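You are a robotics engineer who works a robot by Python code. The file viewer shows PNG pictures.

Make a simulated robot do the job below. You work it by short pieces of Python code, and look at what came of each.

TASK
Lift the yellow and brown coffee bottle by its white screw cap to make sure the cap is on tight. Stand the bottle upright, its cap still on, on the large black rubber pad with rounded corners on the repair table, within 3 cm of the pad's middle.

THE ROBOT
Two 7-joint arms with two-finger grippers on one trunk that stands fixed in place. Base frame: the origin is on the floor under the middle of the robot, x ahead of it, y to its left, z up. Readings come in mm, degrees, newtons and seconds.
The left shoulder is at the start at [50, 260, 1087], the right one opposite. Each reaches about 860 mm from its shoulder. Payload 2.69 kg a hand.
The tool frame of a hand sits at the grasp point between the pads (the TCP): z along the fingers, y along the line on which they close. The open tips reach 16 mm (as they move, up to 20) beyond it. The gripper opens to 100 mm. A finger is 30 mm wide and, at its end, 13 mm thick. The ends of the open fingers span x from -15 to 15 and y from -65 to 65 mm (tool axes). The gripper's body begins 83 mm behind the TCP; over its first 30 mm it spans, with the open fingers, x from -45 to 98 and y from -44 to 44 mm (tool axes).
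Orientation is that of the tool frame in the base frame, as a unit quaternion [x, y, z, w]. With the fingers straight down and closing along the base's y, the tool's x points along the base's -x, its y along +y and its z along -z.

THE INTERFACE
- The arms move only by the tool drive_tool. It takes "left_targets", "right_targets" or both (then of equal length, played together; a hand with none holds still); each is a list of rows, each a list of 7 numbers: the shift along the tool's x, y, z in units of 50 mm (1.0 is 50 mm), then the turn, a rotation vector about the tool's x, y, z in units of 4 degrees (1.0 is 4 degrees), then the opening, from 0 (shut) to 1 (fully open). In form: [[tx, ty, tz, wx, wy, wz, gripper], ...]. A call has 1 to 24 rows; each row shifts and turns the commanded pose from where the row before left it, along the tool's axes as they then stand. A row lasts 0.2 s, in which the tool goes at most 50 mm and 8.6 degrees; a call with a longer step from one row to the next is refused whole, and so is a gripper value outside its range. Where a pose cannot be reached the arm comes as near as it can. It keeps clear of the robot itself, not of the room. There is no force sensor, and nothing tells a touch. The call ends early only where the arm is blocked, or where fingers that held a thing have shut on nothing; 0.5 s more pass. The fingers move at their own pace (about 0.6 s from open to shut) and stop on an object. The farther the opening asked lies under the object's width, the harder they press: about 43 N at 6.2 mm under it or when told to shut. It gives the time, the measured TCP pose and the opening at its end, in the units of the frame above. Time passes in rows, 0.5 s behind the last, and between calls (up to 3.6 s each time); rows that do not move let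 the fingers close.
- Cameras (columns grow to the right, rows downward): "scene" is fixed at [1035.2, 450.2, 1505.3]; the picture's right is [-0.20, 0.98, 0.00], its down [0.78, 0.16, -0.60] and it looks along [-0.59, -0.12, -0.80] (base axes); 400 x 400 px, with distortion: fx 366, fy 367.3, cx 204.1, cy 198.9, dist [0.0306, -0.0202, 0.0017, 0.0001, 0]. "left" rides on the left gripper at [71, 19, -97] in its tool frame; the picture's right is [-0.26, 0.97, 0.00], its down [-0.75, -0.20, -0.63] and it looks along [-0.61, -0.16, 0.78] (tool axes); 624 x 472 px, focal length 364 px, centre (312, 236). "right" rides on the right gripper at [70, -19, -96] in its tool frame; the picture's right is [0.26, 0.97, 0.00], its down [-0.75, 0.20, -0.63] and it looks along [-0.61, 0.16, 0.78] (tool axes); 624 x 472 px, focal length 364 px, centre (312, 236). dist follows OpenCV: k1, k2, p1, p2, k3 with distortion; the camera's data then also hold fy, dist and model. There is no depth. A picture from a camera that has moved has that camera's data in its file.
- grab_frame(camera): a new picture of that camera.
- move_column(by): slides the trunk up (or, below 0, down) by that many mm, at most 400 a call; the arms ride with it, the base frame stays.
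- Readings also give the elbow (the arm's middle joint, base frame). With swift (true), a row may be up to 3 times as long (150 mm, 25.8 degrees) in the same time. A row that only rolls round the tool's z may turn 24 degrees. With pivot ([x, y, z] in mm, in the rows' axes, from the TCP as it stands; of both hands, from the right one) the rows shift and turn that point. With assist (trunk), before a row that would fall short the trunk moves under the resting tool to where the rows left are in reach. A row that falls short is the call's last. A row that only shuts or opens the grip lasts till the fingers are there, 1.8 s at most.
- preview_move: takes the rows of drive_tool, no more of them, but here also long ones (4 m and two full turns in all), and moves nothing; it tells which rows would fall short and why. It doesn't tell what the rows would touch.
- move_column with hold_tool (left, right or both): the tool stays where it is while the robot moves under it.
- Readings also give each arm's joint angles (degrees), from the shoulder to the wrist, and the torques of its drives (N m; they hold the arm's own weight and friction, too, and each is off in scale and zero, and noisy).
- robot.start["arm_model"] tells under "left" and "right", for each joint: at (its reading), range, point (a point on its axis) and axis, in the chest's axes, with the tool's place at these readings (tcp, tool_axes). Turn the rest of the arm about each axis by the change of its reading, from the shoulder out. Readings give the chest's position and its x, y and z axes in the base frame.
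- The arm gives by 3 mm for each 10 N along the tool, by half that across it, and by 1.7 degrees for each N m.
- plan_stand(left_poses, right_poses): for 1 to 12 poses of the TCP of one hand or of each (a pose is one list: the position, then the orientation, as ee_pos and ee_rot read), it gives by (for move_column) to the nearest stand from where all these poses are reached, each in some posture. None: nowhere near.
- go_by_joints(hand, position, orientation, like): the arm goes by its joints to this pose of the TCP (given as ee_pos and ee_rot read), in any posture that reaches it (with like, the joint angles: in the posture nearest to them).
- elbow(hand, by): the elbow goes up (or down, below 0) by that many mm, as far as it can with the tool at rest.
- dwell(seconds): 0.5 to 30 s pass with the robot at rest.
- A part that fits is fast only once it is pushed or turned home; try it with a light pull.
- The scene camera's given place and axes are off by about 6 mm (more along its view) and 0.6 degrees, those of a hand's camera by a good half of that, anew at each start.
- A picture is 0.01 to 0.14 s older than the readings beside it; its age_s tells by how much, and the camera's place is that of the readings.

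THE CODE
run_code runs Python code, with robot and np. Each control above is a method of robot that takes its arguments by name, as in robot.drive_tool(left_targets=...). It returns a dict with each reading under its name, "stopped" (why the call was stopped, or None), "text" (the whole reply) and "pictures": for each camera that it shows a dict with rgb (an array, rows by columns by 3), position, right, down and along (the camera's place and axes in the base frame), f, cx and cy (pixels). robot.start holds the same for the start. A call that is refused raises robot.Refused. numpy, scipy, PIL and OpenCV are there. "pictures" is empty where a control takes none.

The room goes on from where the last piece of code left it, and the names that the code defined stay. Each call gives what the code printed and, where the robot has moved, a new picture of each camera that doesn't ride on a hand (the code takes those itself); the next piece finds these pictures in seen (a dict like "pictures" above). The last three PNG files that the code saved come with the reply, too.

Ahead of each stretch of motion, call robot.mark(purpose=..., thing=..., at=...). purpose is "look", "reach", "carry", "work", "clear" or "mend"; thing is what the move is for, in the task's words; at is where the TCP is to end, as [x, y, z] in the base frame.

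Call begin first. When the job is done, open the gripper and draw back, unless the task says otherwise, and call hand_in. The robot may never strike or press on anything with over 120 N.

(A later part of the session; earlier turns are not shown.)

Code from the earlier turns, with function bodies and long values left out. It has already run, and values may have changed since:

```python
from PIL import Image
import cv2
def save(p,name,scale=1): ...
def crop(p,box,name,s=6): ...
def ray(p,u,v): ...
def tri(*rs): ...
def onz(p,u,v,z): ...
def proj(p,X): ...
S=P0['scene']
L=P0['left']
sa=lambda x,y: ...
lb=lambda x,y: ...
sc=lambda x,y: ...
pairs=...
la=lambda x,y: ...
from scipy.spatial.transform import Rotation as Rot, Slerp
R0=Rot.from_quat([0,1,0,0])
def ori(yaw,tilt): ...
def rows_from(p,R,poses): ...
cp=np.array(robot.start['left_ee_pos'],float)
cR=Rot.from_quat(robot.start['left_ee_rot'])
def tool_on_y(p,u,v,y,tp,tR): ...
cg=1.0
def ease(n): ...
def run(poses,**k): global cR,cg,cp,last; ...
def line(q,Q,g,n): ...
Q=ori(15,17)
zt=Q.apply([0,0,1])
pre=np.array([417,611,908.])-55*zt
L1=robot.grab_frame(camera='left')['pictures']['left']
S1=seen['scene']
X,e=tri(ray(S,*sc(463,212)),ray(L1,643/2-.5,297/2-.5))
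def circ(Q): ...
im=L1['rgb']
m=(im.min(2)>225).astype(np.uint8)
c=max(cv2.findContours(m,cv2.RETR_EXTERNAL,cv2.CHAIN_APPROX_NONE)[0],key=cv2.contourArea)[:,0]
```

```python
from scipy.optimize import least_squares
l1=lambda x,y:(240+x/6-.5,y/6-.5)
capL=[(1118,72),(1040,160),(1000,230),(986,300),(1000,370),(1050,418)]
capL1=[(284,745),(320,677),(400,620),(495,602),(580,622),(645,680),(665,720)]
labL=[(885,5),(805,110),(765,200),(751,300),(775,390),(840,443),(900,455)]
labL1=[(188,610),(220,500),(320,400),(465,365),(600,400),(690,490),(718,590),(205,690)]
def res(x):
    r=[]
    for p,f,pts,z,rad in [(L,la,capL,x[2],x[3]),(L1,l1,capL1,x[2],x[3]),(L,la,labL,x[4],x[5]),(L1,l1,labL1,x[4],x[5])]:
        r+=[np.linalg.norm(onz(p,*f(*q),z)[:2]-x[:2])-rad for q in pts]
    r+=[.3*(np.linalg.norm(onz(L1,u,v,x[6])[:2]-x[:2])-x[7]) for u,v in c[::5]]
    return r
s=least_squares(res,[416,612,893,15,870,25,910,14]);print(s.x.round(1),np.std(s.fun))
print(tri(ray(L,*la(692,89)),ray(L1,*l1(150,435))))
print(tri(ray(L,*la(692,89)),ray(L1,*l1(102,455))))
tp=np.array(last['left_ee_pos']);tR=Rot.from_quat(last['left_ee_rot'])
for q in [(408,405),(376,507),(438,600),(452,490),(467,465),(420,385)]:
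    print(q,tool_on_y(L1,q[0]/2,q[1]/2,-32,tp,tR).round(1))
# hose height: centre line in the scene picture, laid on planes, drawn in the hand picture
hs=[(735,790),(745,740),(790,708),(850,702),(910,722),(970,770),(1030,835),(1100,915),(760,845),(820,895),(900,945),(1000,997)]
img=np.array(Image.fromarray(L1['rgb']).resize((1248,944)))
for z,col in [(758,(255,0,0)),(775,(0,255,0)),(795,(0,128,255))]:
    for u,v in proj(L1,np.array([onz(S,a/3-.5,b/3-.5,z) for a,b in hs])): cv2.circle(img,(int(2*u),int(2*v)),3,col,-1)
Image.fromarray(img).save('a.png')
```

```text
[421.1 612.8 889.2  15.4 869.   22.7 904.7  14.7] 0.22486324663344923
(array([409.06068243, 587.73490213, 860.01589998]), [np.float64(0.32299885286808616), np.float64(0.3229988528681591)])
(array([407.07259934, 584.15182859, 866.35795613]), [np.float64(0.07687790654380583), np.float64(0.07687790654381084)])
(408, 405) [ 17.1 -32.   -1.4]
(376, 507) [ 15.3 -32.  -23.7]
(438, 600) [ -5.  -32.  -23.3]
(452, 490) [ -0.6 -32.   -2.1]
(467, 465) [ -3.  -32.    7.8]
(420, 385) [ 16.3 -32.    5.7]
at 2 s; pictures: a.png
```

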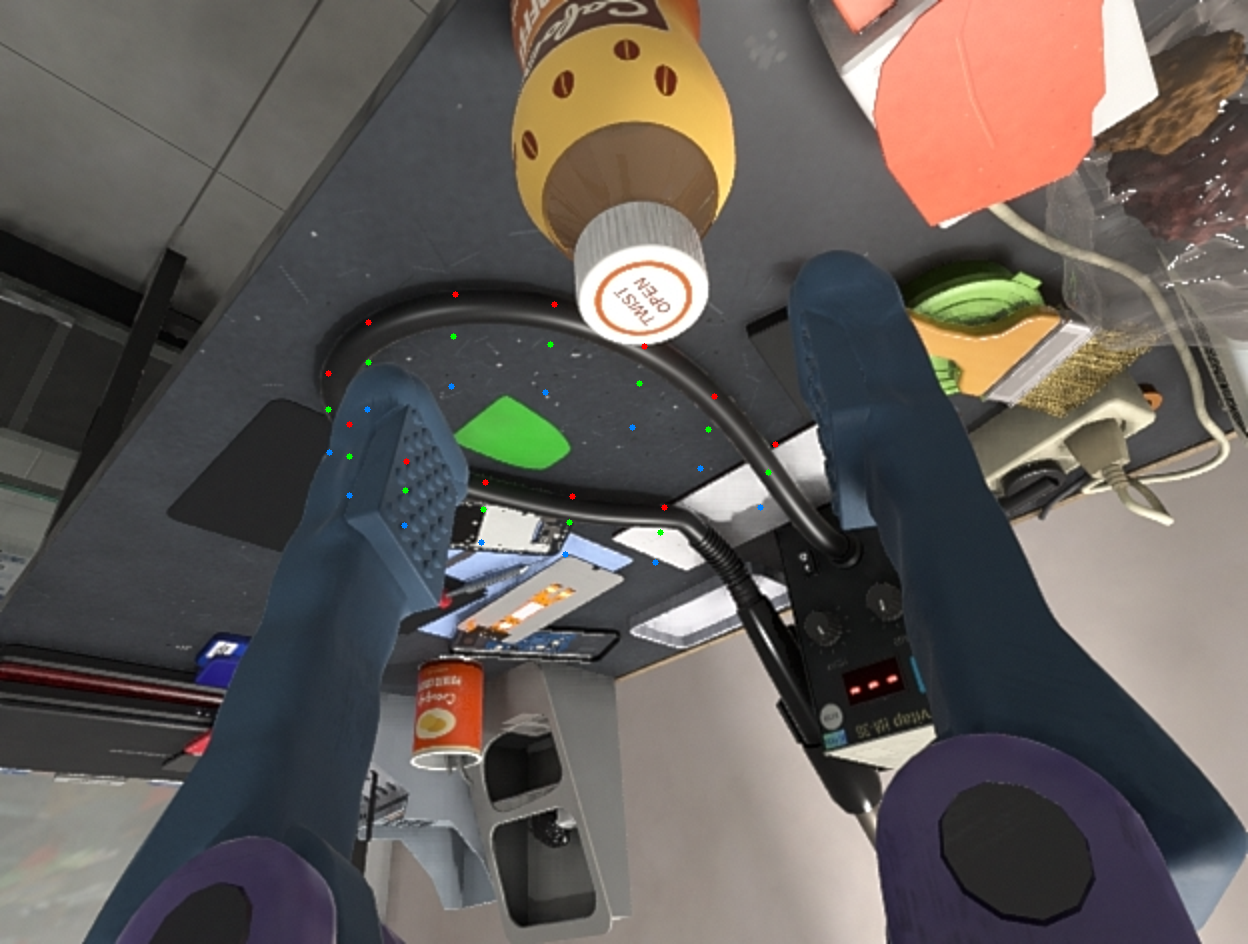

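```python
tp0=np.array(robot.start['left_ee_pos']);tR0=Rot.from_quat(robot.start['left_ee_rot']);tp1,tR1=tp,tR
def adj(p,dt,dw,R=None):
    if R is not None: dt=R.apply(dt);dw=R.apply(dw)
    D=Rot.from_rotvec(np.radians(dw));q=dict(p);q['position']=np.array(p['position'])+dt
    for k in ['right','down','along']: q[k]=D.apply(p[k])
    return q
h2=lambda x,y:(x/2-.5,y/2-.5)
obs=[{'S':sa(*a),'L':lb(*b)} for a,b in pairs.values()]
obs[0]['L1']=h2(453,437)
obs.append({'S':sa(942,255),'L1':h2(505,395)})
obs.append({'S':sa(1085,199),'L':h2(1091,274),'L1':h2(674,407)})
obs.append({'L':h2(772,275),'L1':h2(315,234)})
obs.append({'S':(1045/3-.5,773/3-.5),'L':h2(1166,299),'L1':h2(747,326)})
def cams(x): return {'S':adj(S,x[8:11],x[11:14]),'L':adj(L,x[14:17],x[17:20],tR0),'L1':adj(L1,x[14:17],x[17:20],tR1)}
def res2(x):
    C=cams(x);r=[]
    for p,f,pts,z,rad in [('L',la,capL,x[2],x[3]),('L1',l1,capL1,x[2],x[3]),('L',la,labL,x[4],x[5]),('L1',l1,labL1,x[4],x[5])]:
        r+=[(np.linalg.norm(onz(C[p],*f(*q),z)[:2]-x[:2])-rad)/1.0 for q in pts]
    r+=[.5*(np.linalg.norm(onz(C['L1'],u,v,x[6])[:2]-x[:2])-x[7]) for u,v in c[::10]]
    r+=list((proj(C['S'],[x[0],x[1],x[6]])[0]-sc(463,212))/.5)
    for i,o in enumerate(obs):
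        X=x[22+3*i:25+3*i]
        for k,uv in o.items(): r+=list((proj(C[k],X)[0]-uv)/(0.6 if k=='S' else 1.2))
    r+=[(np.linalg.norm(onz(C['S'],*sc(*q),x[24]+3)[:2]-x[:2])-x[20])/2 for q in [(208,590),(240,640),(320,673),(390,655)]]
    r+=[(x[20]-29)/3,x[21]]
    r+=list(x[8:11]/5)+list(x[11:14]/.45)+list(x[14:17]/2.5)+list(x[17:20]/.25)
    return np.array(r)
C0={'S':S,'L':L,'L1':L1}
x0=np.r_[s.x,np.zeros(12),29,0,np.concatenate([tri(*[ray(C0[k],*uv) for k,uv in o.items()])[0] for o in obs])]
s2=least_squares(res2,x0,loss='soft_l1');sd=np.sqrt(np.diag(np.linalg.inv(s2.jac.T@s2.jac)))
print(s2.x[:22].round(1));print(sd[:22].round(1));print(s2.x[22:].reshape(-1,3).round(1));print(np.abs(s2.fun).max())
```

```text
[ 4.213e+02  6.129e+02  8.909e+02  1.570e+01  8.707e+02  2.290e+01
  9.057e+02  1.470e+01 -1.000e-01  2.200e+00 -3.600e+00  1.000e-01
 -3.000e-01 -0.000e+00 -1.000e-01 -2.000e-01 -1.200e+00 -1.000e-01
 -1.000e-01  1.000e-01  2.850e+01  0.000e+00]
[2.6 2.4 2.8 0.6 2.7 0.4 2.5 0.5 4.6 4.3 5.4 0.3 0.3 0.3 2.1 2.2 2.5 0.2
 0.2 0.2 1.4 1. ]
[[675.5 514.4 747.2]
 [879.2 332.4 746.6]
 [715.9 494.1 748. ]
 [799.4 336.2 746.7]
 [788.3 483.8 751.2]
 [773.2 516.1 751.7]
 [602.9 504.9 746.4]
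 [635.2 552.7 748.7]
 [601.9 647.6 762.8]
 [516.5 481.5 750.2]
 [585.6 689.9 751.5]]
40.56611995210555
at 2 s; pictures: none, as the robot has not moved
```

```python
obs.pop(8)
x0=np.r_[s.x,np.zeros(12),29,0,np.concatenate([tri(*[ray(C0[k],*uv) for k,uv in o.items()])[0] for o in obs])]
s2=least_squares(res2,x0,loss='soft_l1');np.set_printoptions(suppress=True)
print(s2.x[:22].round(1),np.abs(s2.fun).max());print(s2.x[22:].reshape(-1,3).round(1))
assert np.linalg.norm(s2.x[[0,1,6]]-[420.5,612.8,906])<3
grasp=np.array([419.3,613.0,904.])
run(line(grasp,Q,.55,5))
L2=robot.grab_frame(camera='left')['pictures']['left'];save(L2,'left.png',2)
S2=robot.grab_frame(camera='scene')['pictures']['scene'];crop(S2,(280,80,400,220),'b.png',7)
```

```text
[422.  612.9 890.6  15.6 870.4  22.9 905.4  14.8   0.3   2.4  -4.7   0.
  -0.3  -0.1  -0.4  -0.3  -1.2  -0.1  -0.1   0.1  28.8   0. ] 1.5741722087164098
[[676.3 514.1 747.3]
 [879.5 332.1 747.3]
 [716.5 493.6 748.3]
 [799.9 335.9 747.2]
 [788.9 483.3 751.6]
 [773.8 515.6 752. ]
 [603.7 504.6 746.5]
 [636.  552.3 748.8]
 [517.2 481.2 750.2]
 [586.4 689.8 751.5]]
stopped None t 3.7 pos [419.7, 611.8, 903.9] cmd [419.3 613.  904. ] roterr [ 0.02 -0.05 -0.12] w 54.3
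[-1.0, 69.5, 23.6, 97.4, 66.8, -97.0, 12.9] [11.12, 20.2, 8.12, 2.69, 0.01, 0.28, -0.13] [68.9, 575.2, 977.0] [-0.2, -0.8, 1086.4]
at 4 s; pictures: scene, left.png, b.png
```

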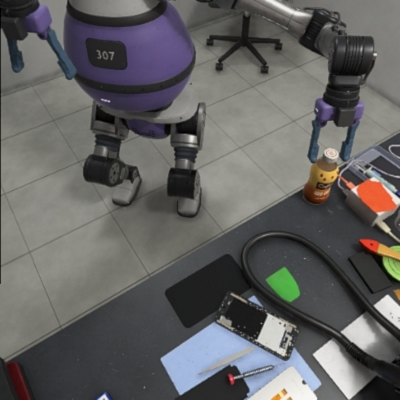

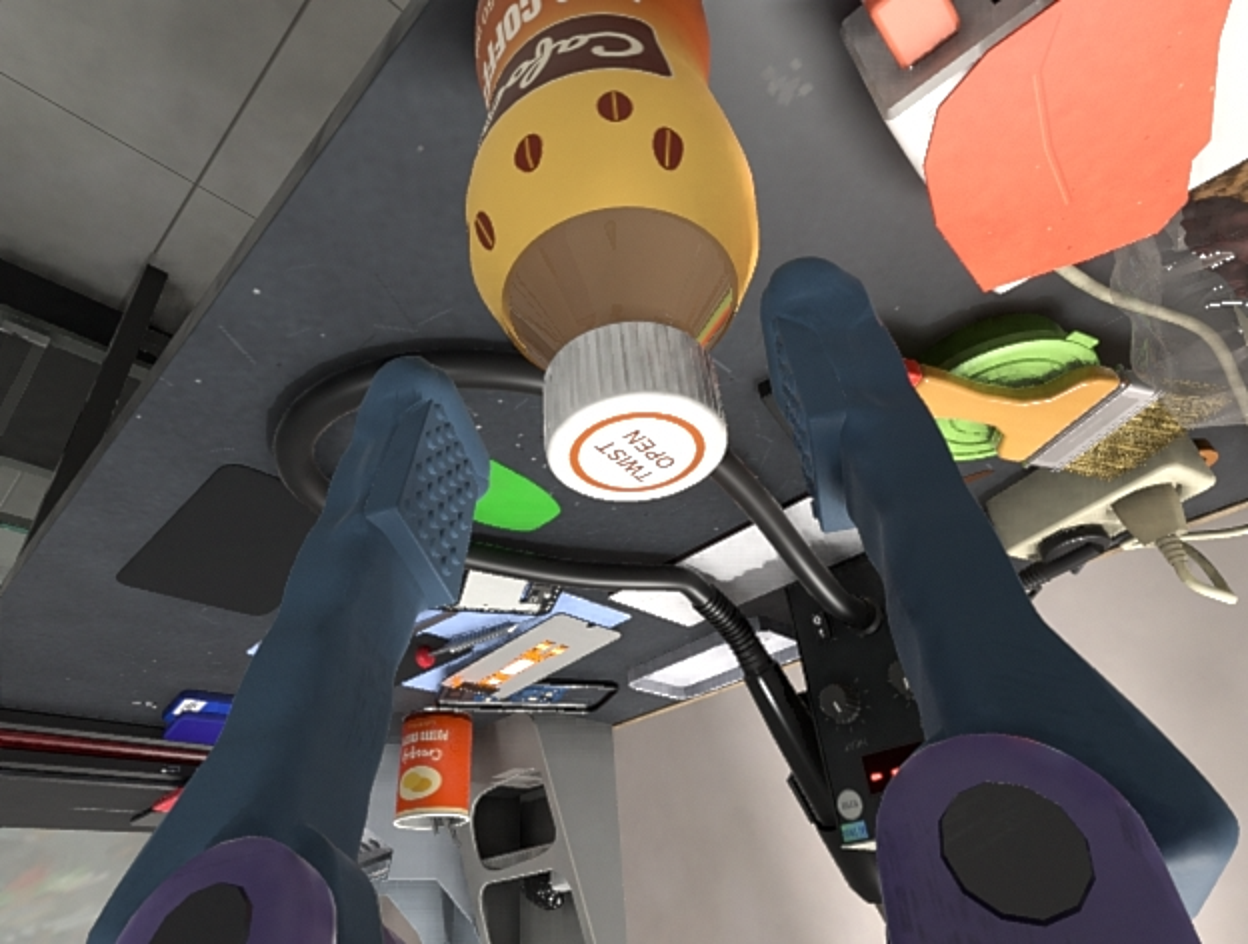

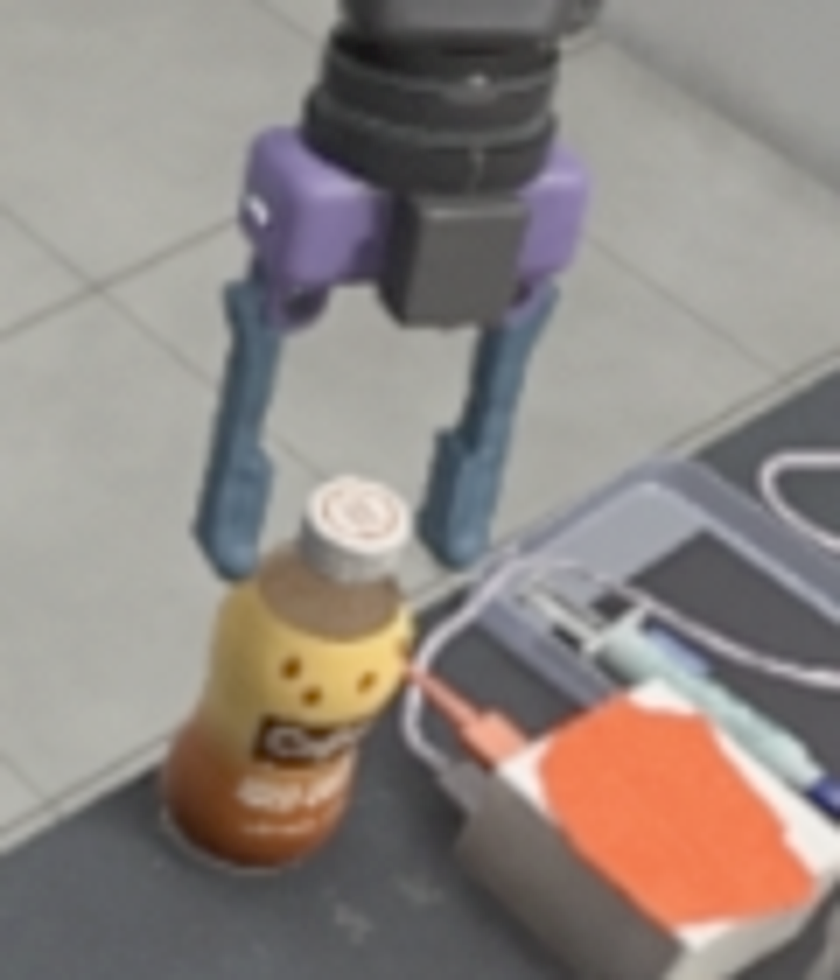

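```python
tp2=np.array(last['left_ee_pos']);tR2=Rot.from_quat(last['left_ee_rot'])
X,e=tri(ray(L1,*h2(643,297)),ray(L2,*h2(637,453)));print(X,e,tR2.inv().apply(X-tp2))
C=cams(s2.x);L2a=adj(L2,s2.x[14:17],s2.x[17:20],tR2)
X,e=tri(ray(C['L1'],*h2(643,297)),ray(L2a,*h2(637,453)),ray(C['S'],*sc(463,212)));print(X,e,tR2.inv().apply(X-tp2))
img=np.array(Image.open('b.png'))
for t in [(0,0,0),(0,-33,19),(0,33,19),(-15,-33,14),(-15,33,14),(15,-33,14),(15,33,14)]:
    u,v=proj(C['S'],tp2+tR2.apply(t))[0];cv2.circle(img,(int((u+.5-280)*7),int((v+.5-80)*7)),4,(255,0,0),-1)
Image.fromarray(img).save('b.png')
img=np.array(Image.open('left.png'))
for t in [(0,0,0),(0,-27,0),(0,27,0),(-15,-33,14),(-15,33,14),(15,-33,14),(15,33,14)]:
    u,v=proj(L2a,tp2+tR2.apply(t))[0];cv2.circle(img,(int((u+.5)*2),int((v+.5)*2)),4,(255,0,0),-1)
Image.fromarray(img).save('a.png')
```

```text
[421.19143162 613.83184863 904.08565878] [np.float64(0.8800838934865477), np.float64(0.8800838934865061)] [-1.93766458  1.57284022  0.39859247]
[421.88174241 613.37690653 905.12837675] [np.float64(0.5679945441080183), np.float64(1.10613074346782), np.float64(0.5404213967357724)] [-2.76711157  0.95271391 -0.43700499]
at 4 s; pictures: b.png, a.png
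```

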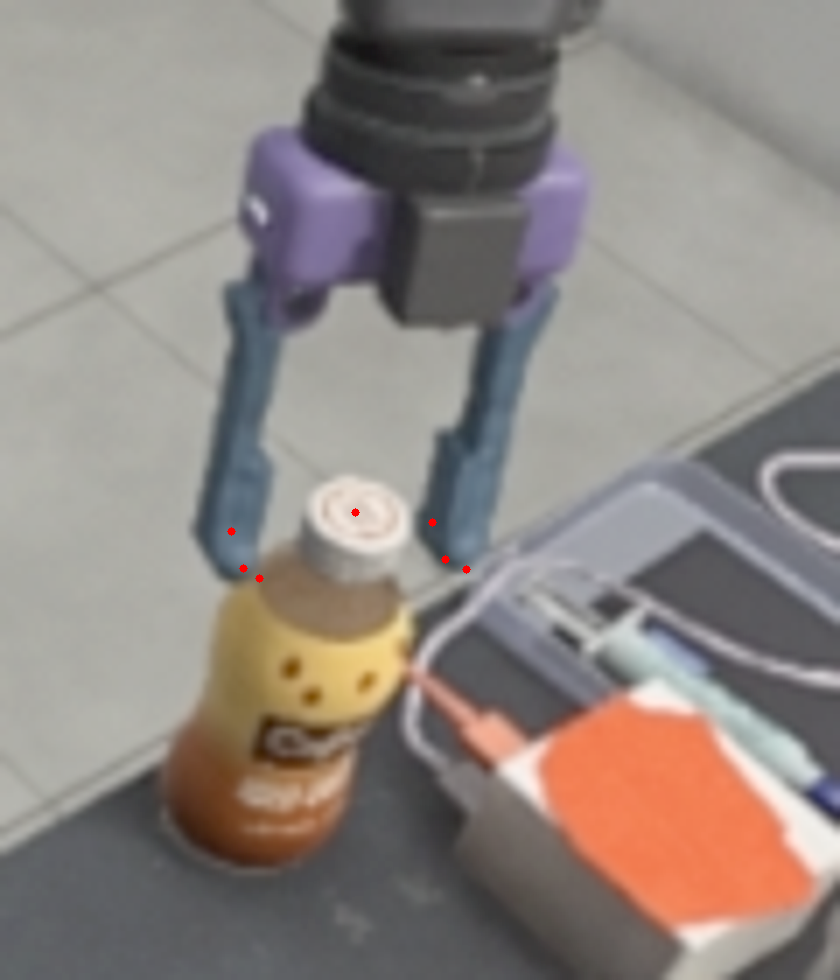

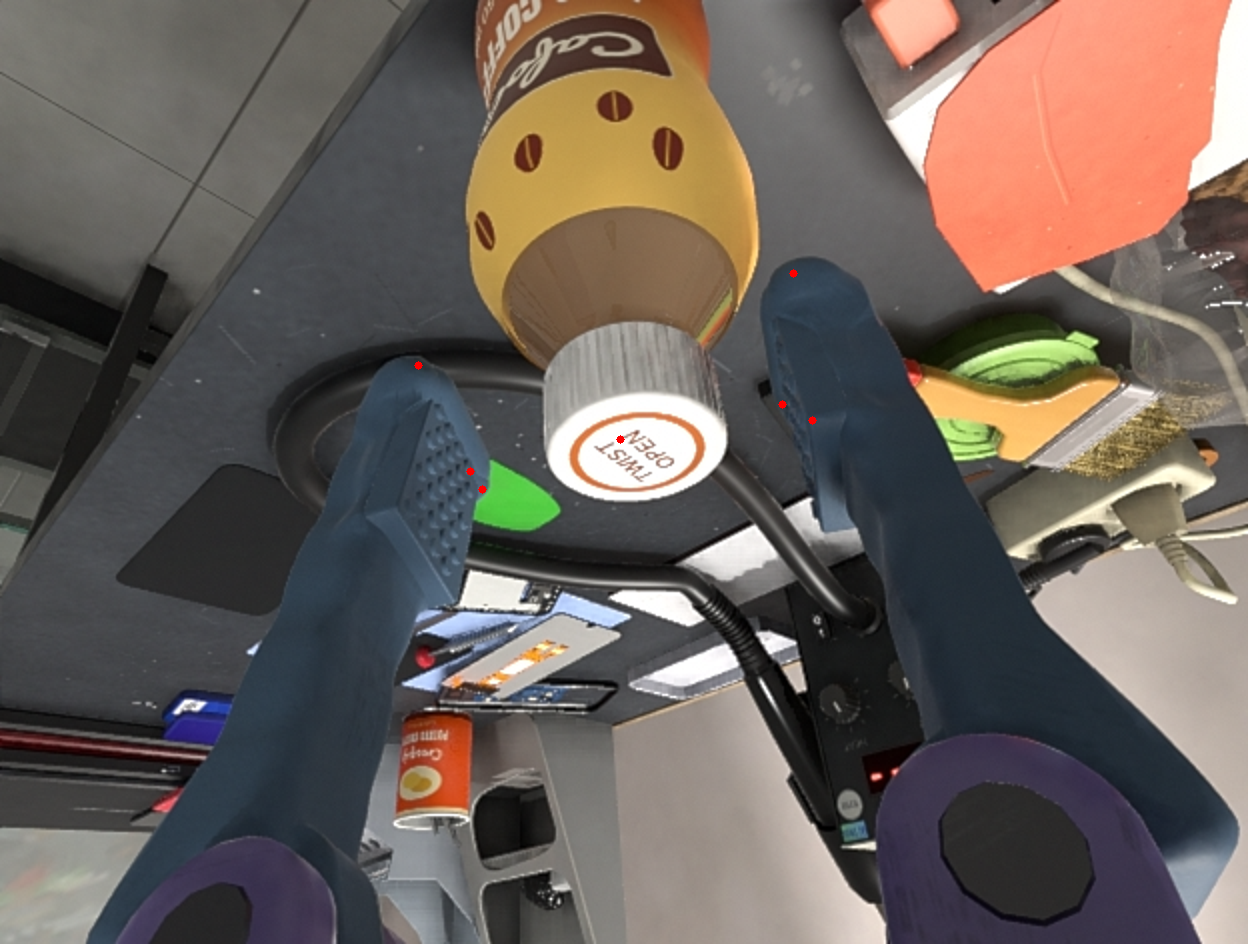

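```python
grasp=np.array([420.6,614.8,901.])
run([(grasp,Q,.42),(grasp,Q,0.)])
gpos=np.array(last['left_ee_pos']);gR=Rot.from_quat(last['left_ee_rot']);tq_grip=np.array(last['left_joint torques'])
L3=robot.grab_frame(camera='left')['pictures']['left'];save(L3,'left.png',2)
S3=robot.grab_frame(camera='scene')['pictures']['scene'];crop(S3,(280,80,400,220),'b.png',7)
```

```text
stopped None t 4.5 pos [420.1, 614.2, 901.2] cmd [420.6 614.8 901. ] roterr [ 0.02 -0.05 -0.12] w 29.6
[-0.9, 69.4, 23.1, 96.9, 66.6, -96.4, 12.6] [10.83, 20.06, 7.89, 3.32, 0.1, 0.28, -0.05] [65.9, 569.8, 977.8] [-0.2, -0.8, 1086.4]
at 5 s; pictures: scene, left.png, b.png
```

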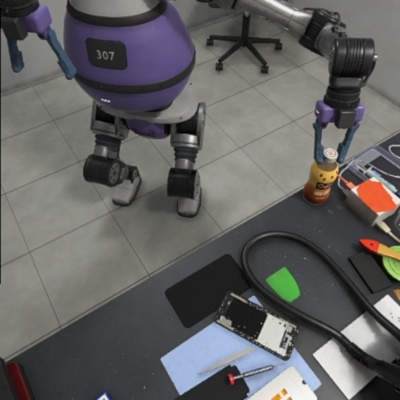

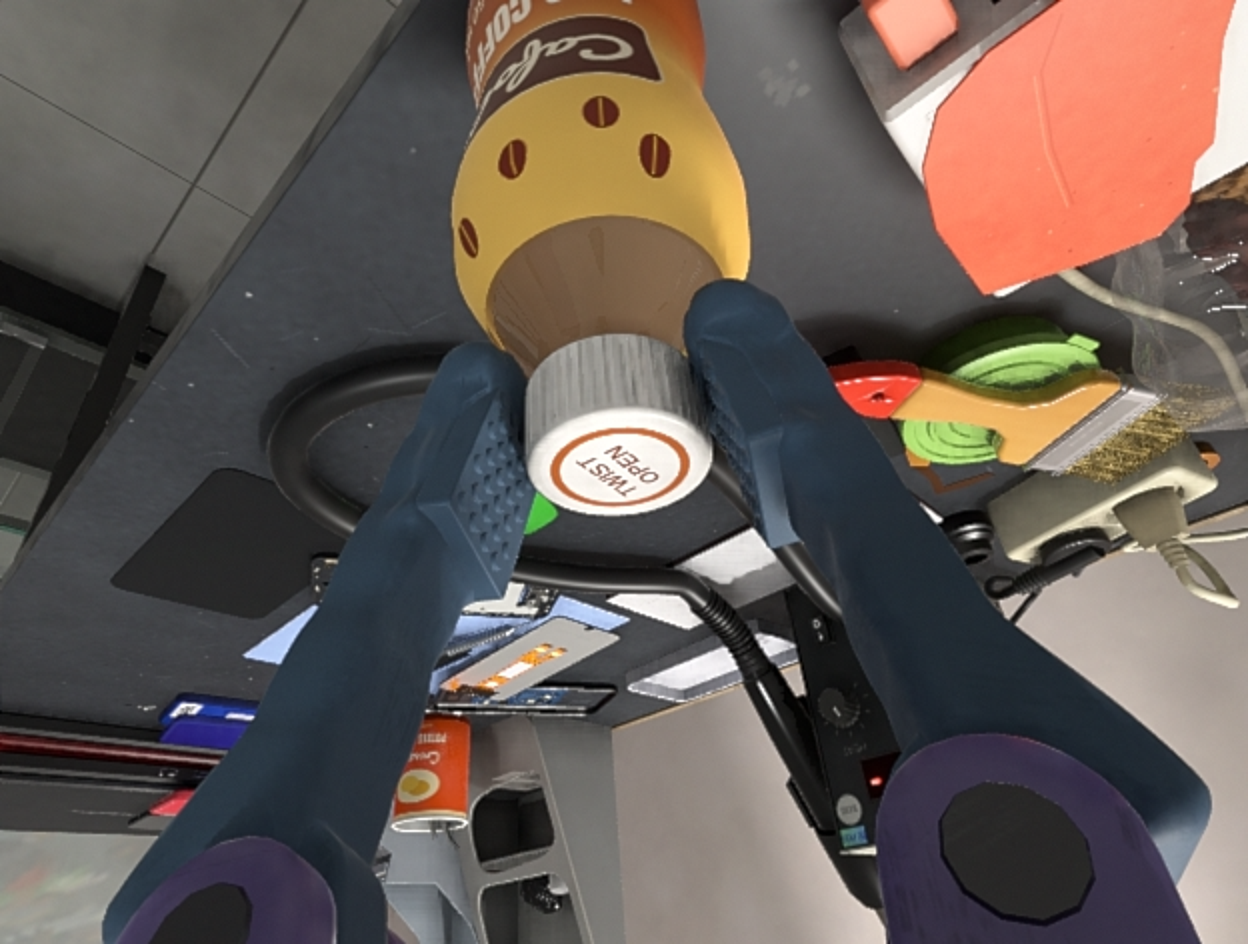

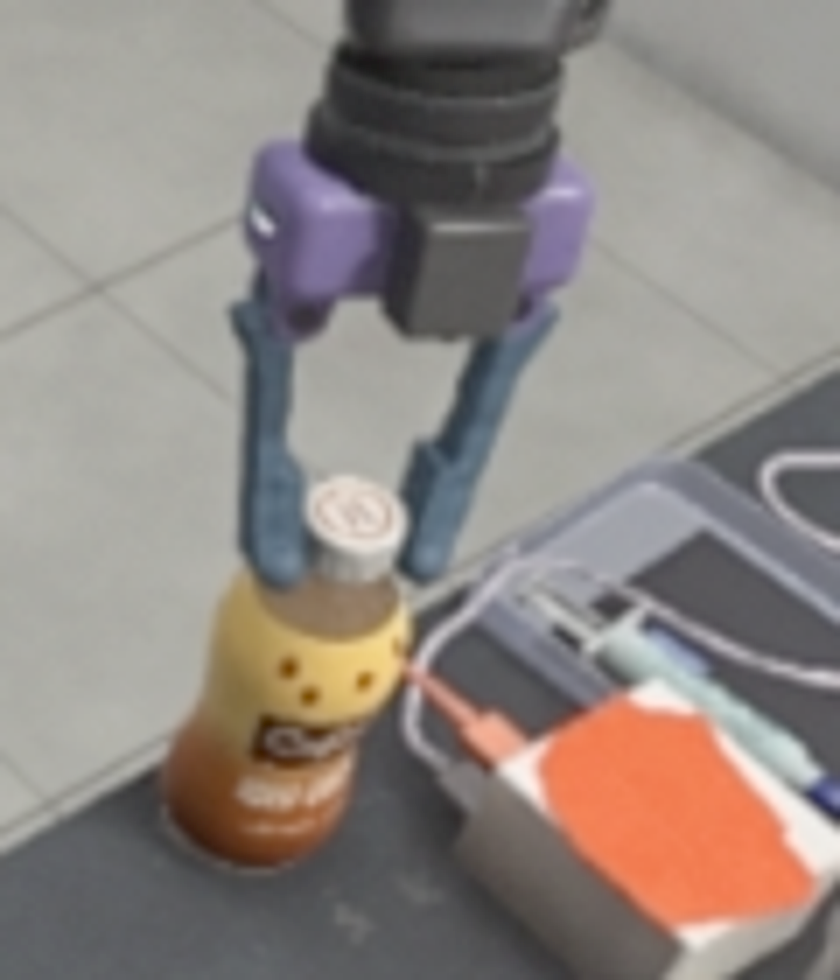

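```python
up=grasp+[0,0,75]
robot.mark(purpose='carry',thing='coffee bottle, lifted by its cap',at=up.tolist())
run(line(up,Q,0.,6))
L4=robot.grab_frame(camera='left')['pictures']['left'];save(L4,'left.png',2)
S4=robot.grab_frame(camera='scene')['pictures']['scene'];crop(S4,(280,60,400,220),'b.png',7)
tp4=np.array(last['left_ee_pos']);tR4=Rot.from_quat(last['left_ee_rot'])
```

```text
stopped None t 6.1 pos [421.6, 613.4, 976.6] cmd [420.6 614.8 976. ] roterr [ 0.04 -0.17 -0.12] w 29.6
[7.4, 77.8, 19.8, 95.1, 74.3, -101.2, 14.6] [11.41, 20.3, 9.3, 1.86, -0.02, 0.25, -0.14] [77.1, 582.9, 1024.9] [-0.1, -0.7, 1086.4]
at 6 s; pictures: scene, left.png, b.png
```

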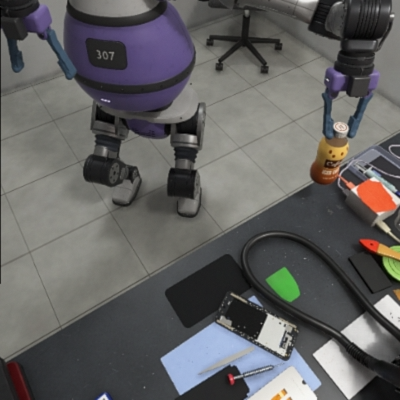

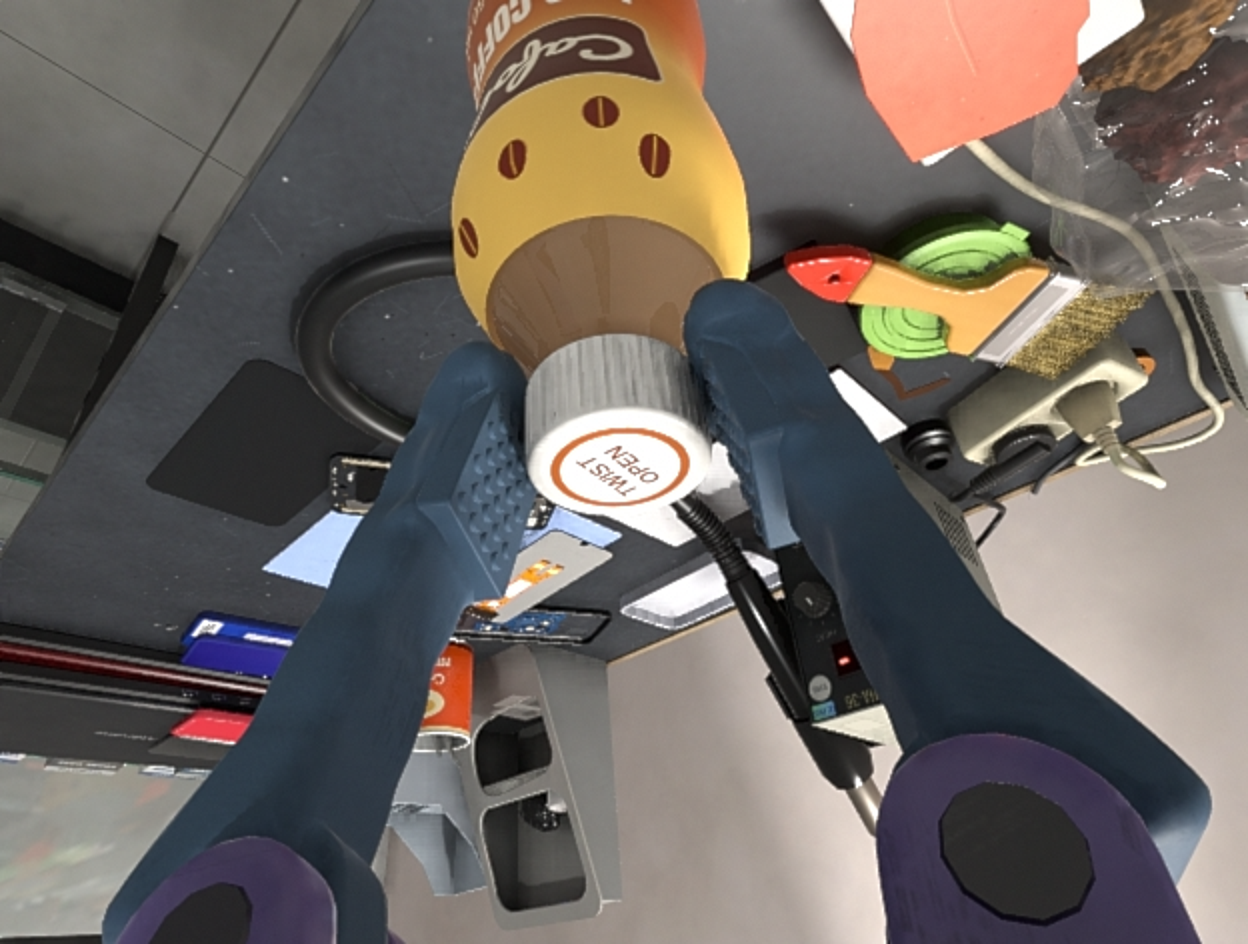

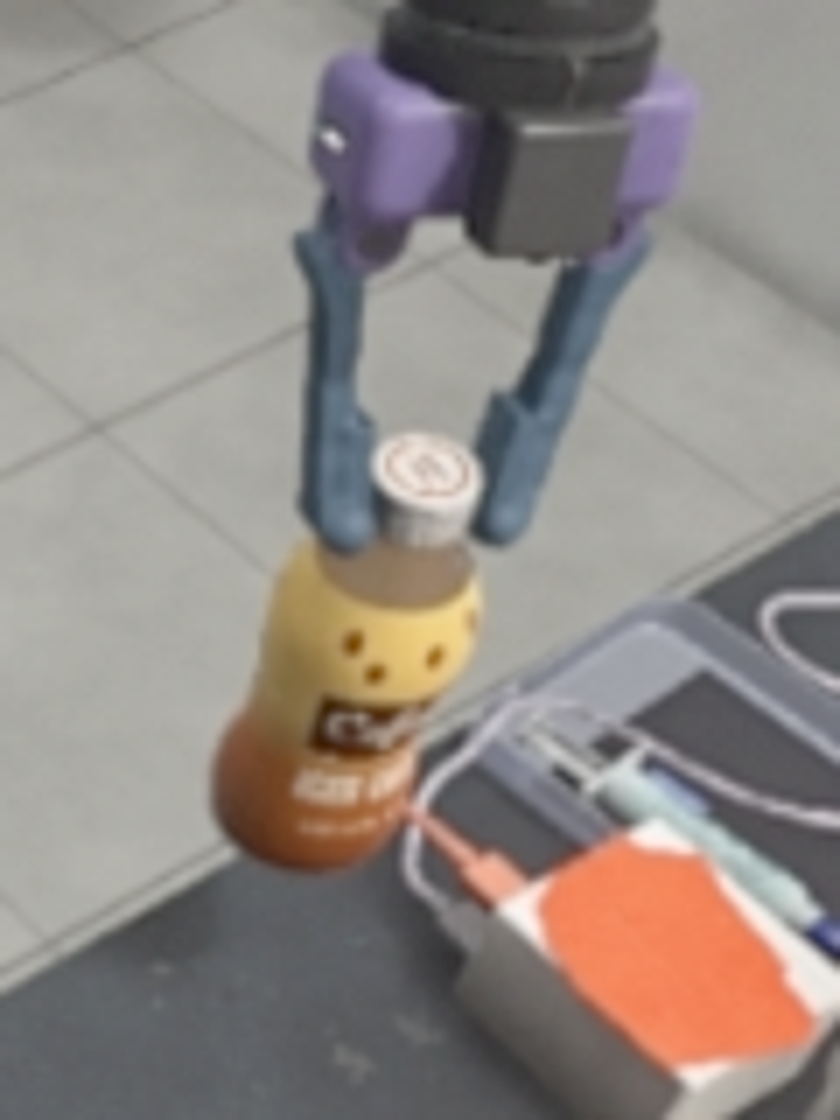

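```python
L4a=adj(L4,s2.x[14:17],s2.x[17:20],tR4)
def ortho(p,z,x0=600,x1=850,y0=280,y1=530,k=2):
    xs=np.arange(x0,x1,1/k);ys=np.arange(y0,y1,1/k);Y,X=np.meshgrid(ys,xs)
    uv=proj(p,np.c_[X.ravel(),Y.ravel(),np.full(X.size,z)]).reshape(*X.shape,2).astype(np.float32)
    a=cv2.remap(p['rgb'],uv[...,0],uv[...,1],cv2.INTER_CUBIC)
    return (255*(a/255.)**.6).astype(np.uint8)
for nm,p,f,pts in [('S',C['S'],sa,[(96,428),(548,156),(255,698)]),('L',C['L'],lb,[(55,560),(372,172),(308,653)]),('L4',L4a,h2,[(141,485),(254,354),(277,531)])]:
    W=np.array([onz(p,*f(*q),748.5) for q in pts]);print(nm,W.round(1),'mid',((W[1]+W[2])/2).round(1))
for a,b,c_ in zip([(96,428),(548,156),(255,698)],[(55,560),(372,172),(308,653)],[(141,485),(254,354),(277,531)]):
    print(tri(ray(C['S'],*sa(*a)),ray(C['L'],*lb(*b)),ray(L4a,*h2(*c_))))
tgt=np.array([715.,393.])
ims=[ortho(p,748.5) for p in [C['S'],C['L'],L4a]]
for a in ims: cv2.circle(a,(int((tgt[1]-280)*2),int((tgt[0]-600)*2)),62,(255,0,0),1);cv2.circle(a,(int((tgt[1]-280)*2),int((tgt[0]-600)*2)),2,(255,0,0),-1)
Image.fromarray(np.hstack(ims)).save('a.png')
crop(L3,(45,220,185,320),'b.png',8)
pl=np.array([tgt[0]-1.5,tgt[1]+.5,902.])
print(robot.preview_move(left_targets=rows_from(cp,cR,[(pl+[0,0,60],Q,0),(pl,Q,0),(pl-100*zt,Q,.6)]))['text'])
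```

```text
S [[747.3 302.4 748.5]
 [626.8 423.1 748.5]
 [816.3 369.2 748.5]] mid [721.5 396.2 748.5]
L [[750.2 302.4 748.5]
 [626.2 426.  748.5]
 [815.7 368.9 748.5]] mid [720.9 397.5 748.5]
L4 [[748.  298.7 748.5]
 [626.5 423.4 748.5]
 [820.  364.  748.5]] mid [723.3 393.7 748.5]
(array([747.22296804, 302.03104705, 750.08449152]), [np.float64(0.9290756480464558), np.float64(1.435621108629636), np.float64(2.2344694859622383)])
(array([626.44131909, 424.22596164, 748.48040019]), [np.float64(1.1294248780682152), np.float64(1.8168554951553524), np.float64(0.7757817298099999)])
(array([815.76537104, 368.14860157, 749.86973678]), [np.float64(1.4798166278134688), np.float64(1.4113658979834123), np.float64(2.4324579053296063)])
every row is in reach
at 6 s; pictures: scene, a.png, b.png
```

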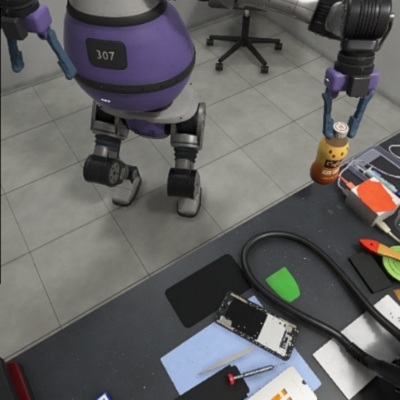

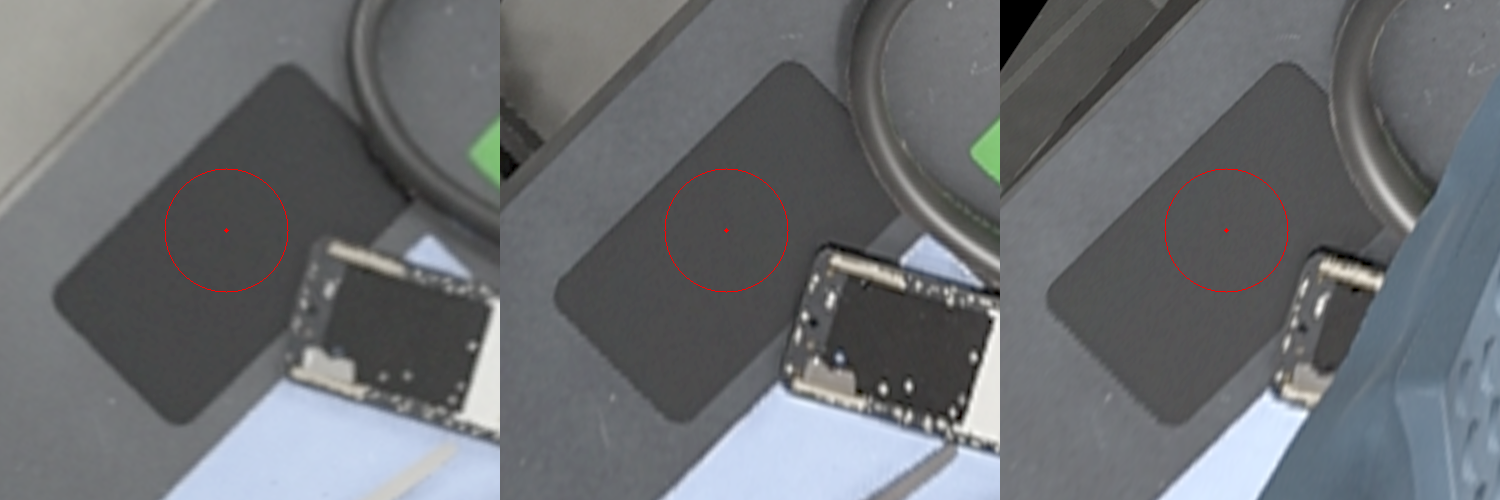

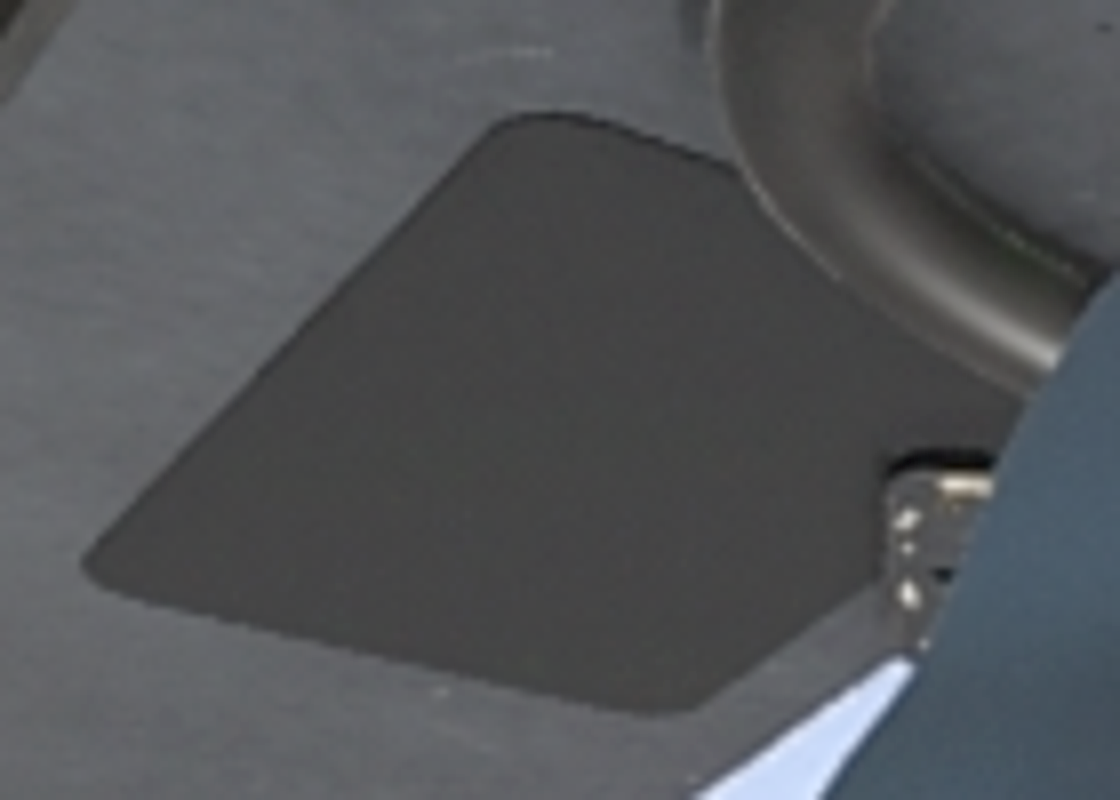

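```python
pl=np.array([716.5,392.5,901.5])
robot.mark(purpose='carry',thing='coffee bottle to the middle of the black rubber pad',at=pl.tolist())
a=cp.copy();d=pl+[0,0,18]
t=np.linspace(0,1,400)[:,None]
b=a+(pl+[0,0,80]-a)*.75;c2=pl+[0,0,85]
B=(1-t)**3*a+3*(1-t)**2*t*b+3*(1-t)*t**2*c2+t**3*d
sl=np.r_[0,np.cumsum(np.linalg.norm(np.diff(B,axis=0),axis=1))]
pts=np.array([[np.interp(e*sl[-1],sl,B[:,k]) for k in range(3)] for e in ease(15)]);print(pts.round(0))
poses=[(p,Q,0.) for p in pts]
pv=robot.preview_move(left_targets=rows_from(cp,cR,poses+[(pl,Q,0)]))['text'];print(pv)
assert 'every row' in pv
run(poses)
L5=robot.grab_frame(camera='left')['pictures']['left'];save(L5,'left.png',2)
S5=robot.grab_frame(camera='scene')['pictures']['scene'];crop(S5,(130,160,320,370),'b.png',5)
R5=robot.grab_frame(camera='right')['pictures']['right'];crop(R5,(424,200,624,472),'a.png',4)
```

```text
[[429. 608. 976.]
 [443. 598. 976.]
 [461. 584. 977.]
 [483. 568. 977.]
 [508. 549. 978.]
 [536. 528. 978.]
 [565. 506. 978.]
 [595. 484. 978.]
 [624. 462. 977.]
 [651. 441. 974.]
 [676. 423. 969.]
 [697. 407. 960.]
 [711. 397. 946.]
 [716. 393. 930.]
 [716. 392. 920.]]
every row is in reach
stopped None t 9.5 pos [717.1, 392.0, 920.5] cmd [716.5 392.5 919.5] roterr [ 0.04 -0.17 -0.12] w 29.6
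[76.8, 25.4, -41.1, 42.7, 42.7, -91.4, 19.4] [30.65, 2.37, 5.15, 5.89, 0.0, 0.3, -0.13] [344.5, 390.1, 1031.4] [-0.1, -0.8, 1086.0]
at 10 s; pictures: scene, left.png, b.png, a.png
```

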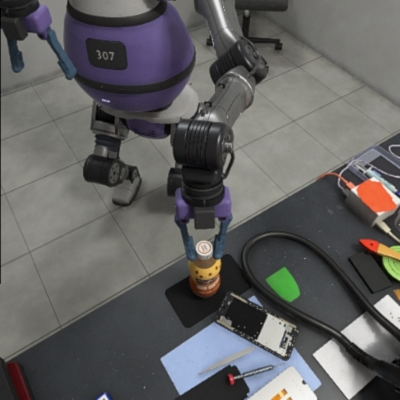

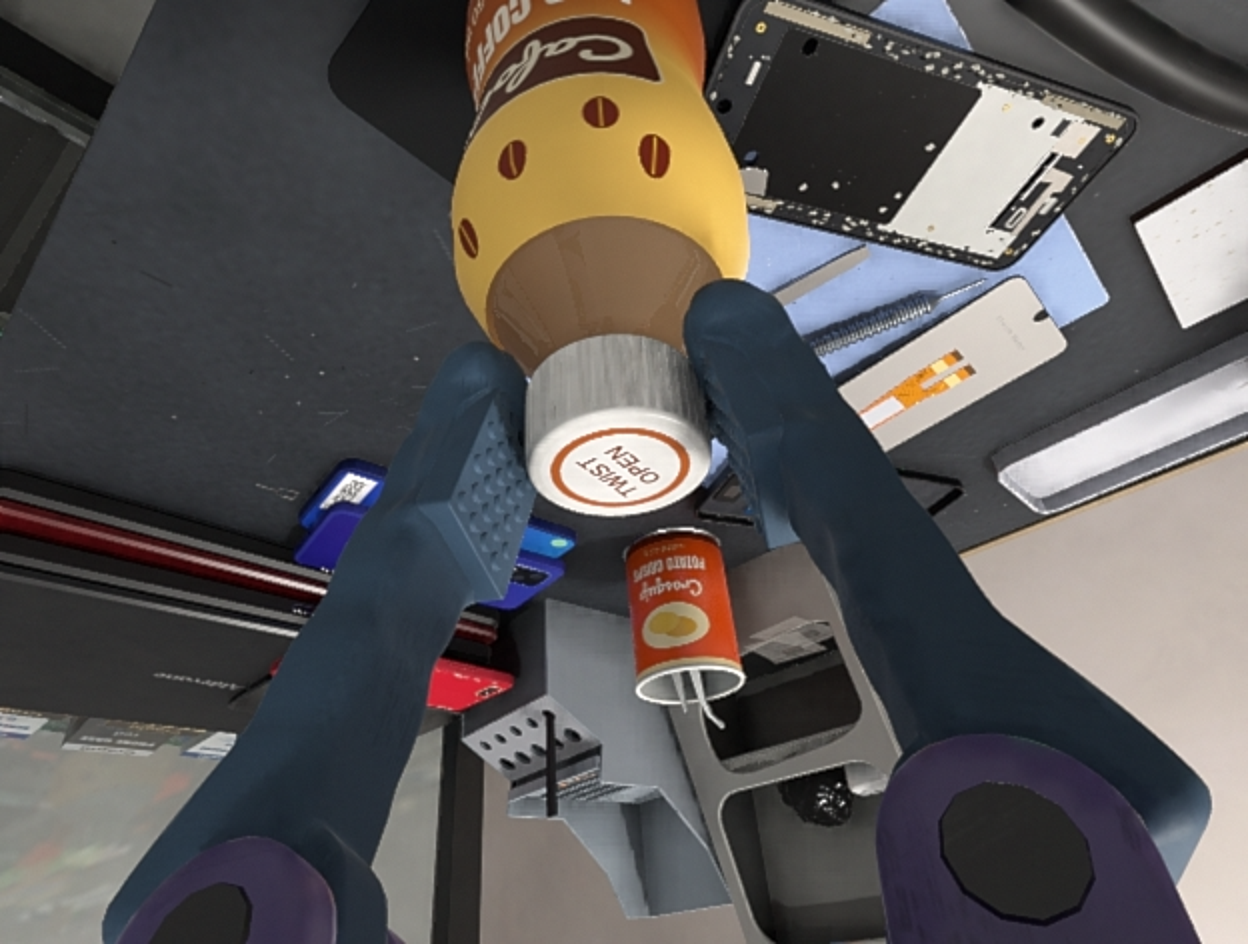

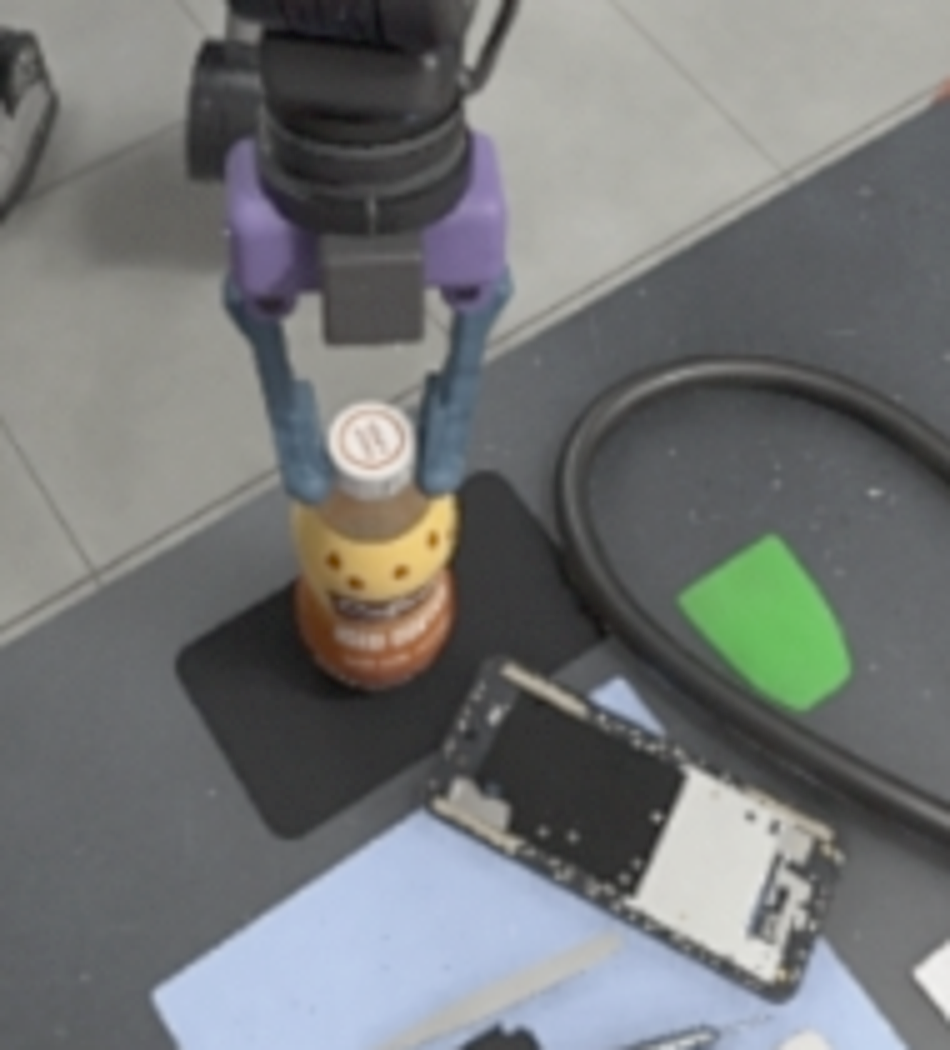

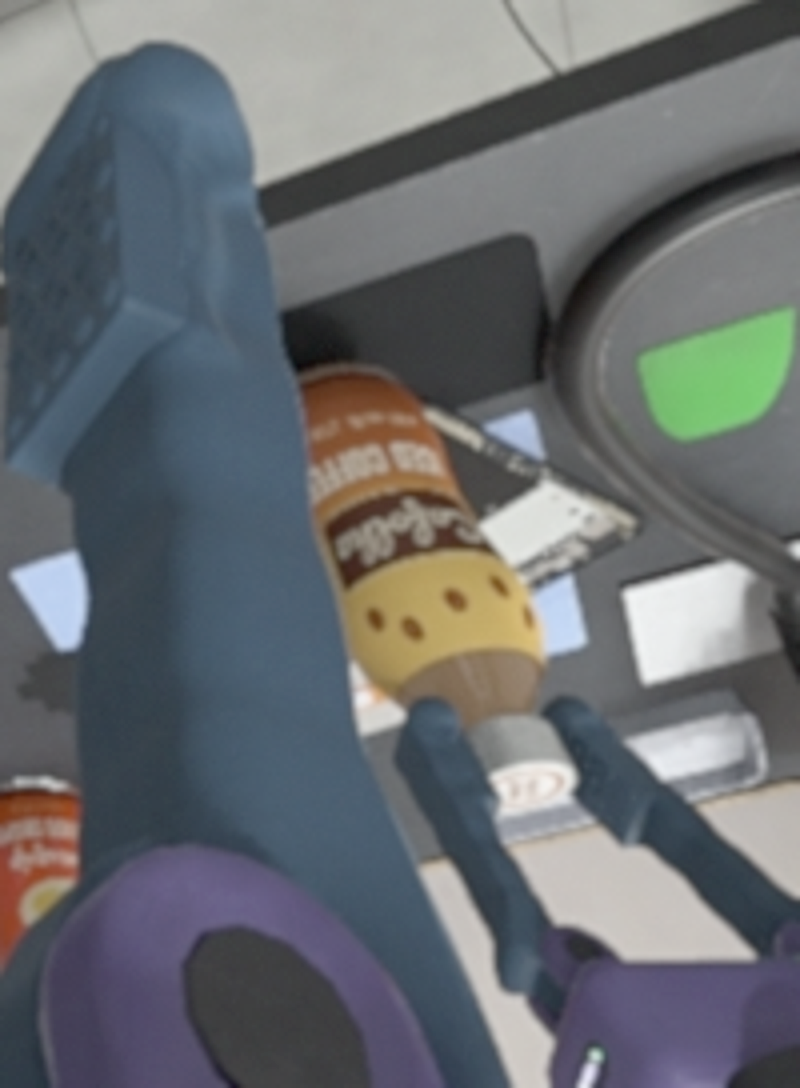

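```python
run([(np.array([716.5,392.5,z]),Q,0.) for z in [913,907,903,900.7]])
L6=robot.grab_frame(camera='left')['pictures']['left'];save(L6,'left.png',2)
S6=robot.grab_frame(camera='scene')['pictures']['scene'];crop(S6,(130,160,320,370),'b.png',5)
R6=robot.grab_frame(camera='right')['pictures']['right'];crop(R6,(464,240,604,430),'a.png',6)
```

```text
stopped None t 10.6 pos [716.8, 392.6, 901.9] cmd [716.5 392.5 900.7] roterr [ 0.02 -0.05 -0.12] w 29.6
[75.2, 25.3, -41.0, 42.4, 42.4, -89.8, 19.4] [27.98, 1.9, 4.5, 6.41, 0.02, 0.34, -0.09] [345.5, 388.2, 1021.6] [-0.3, -0.9, 1086.0]
at 11 s; pictures: scene, left.png, b.png, a.png
```

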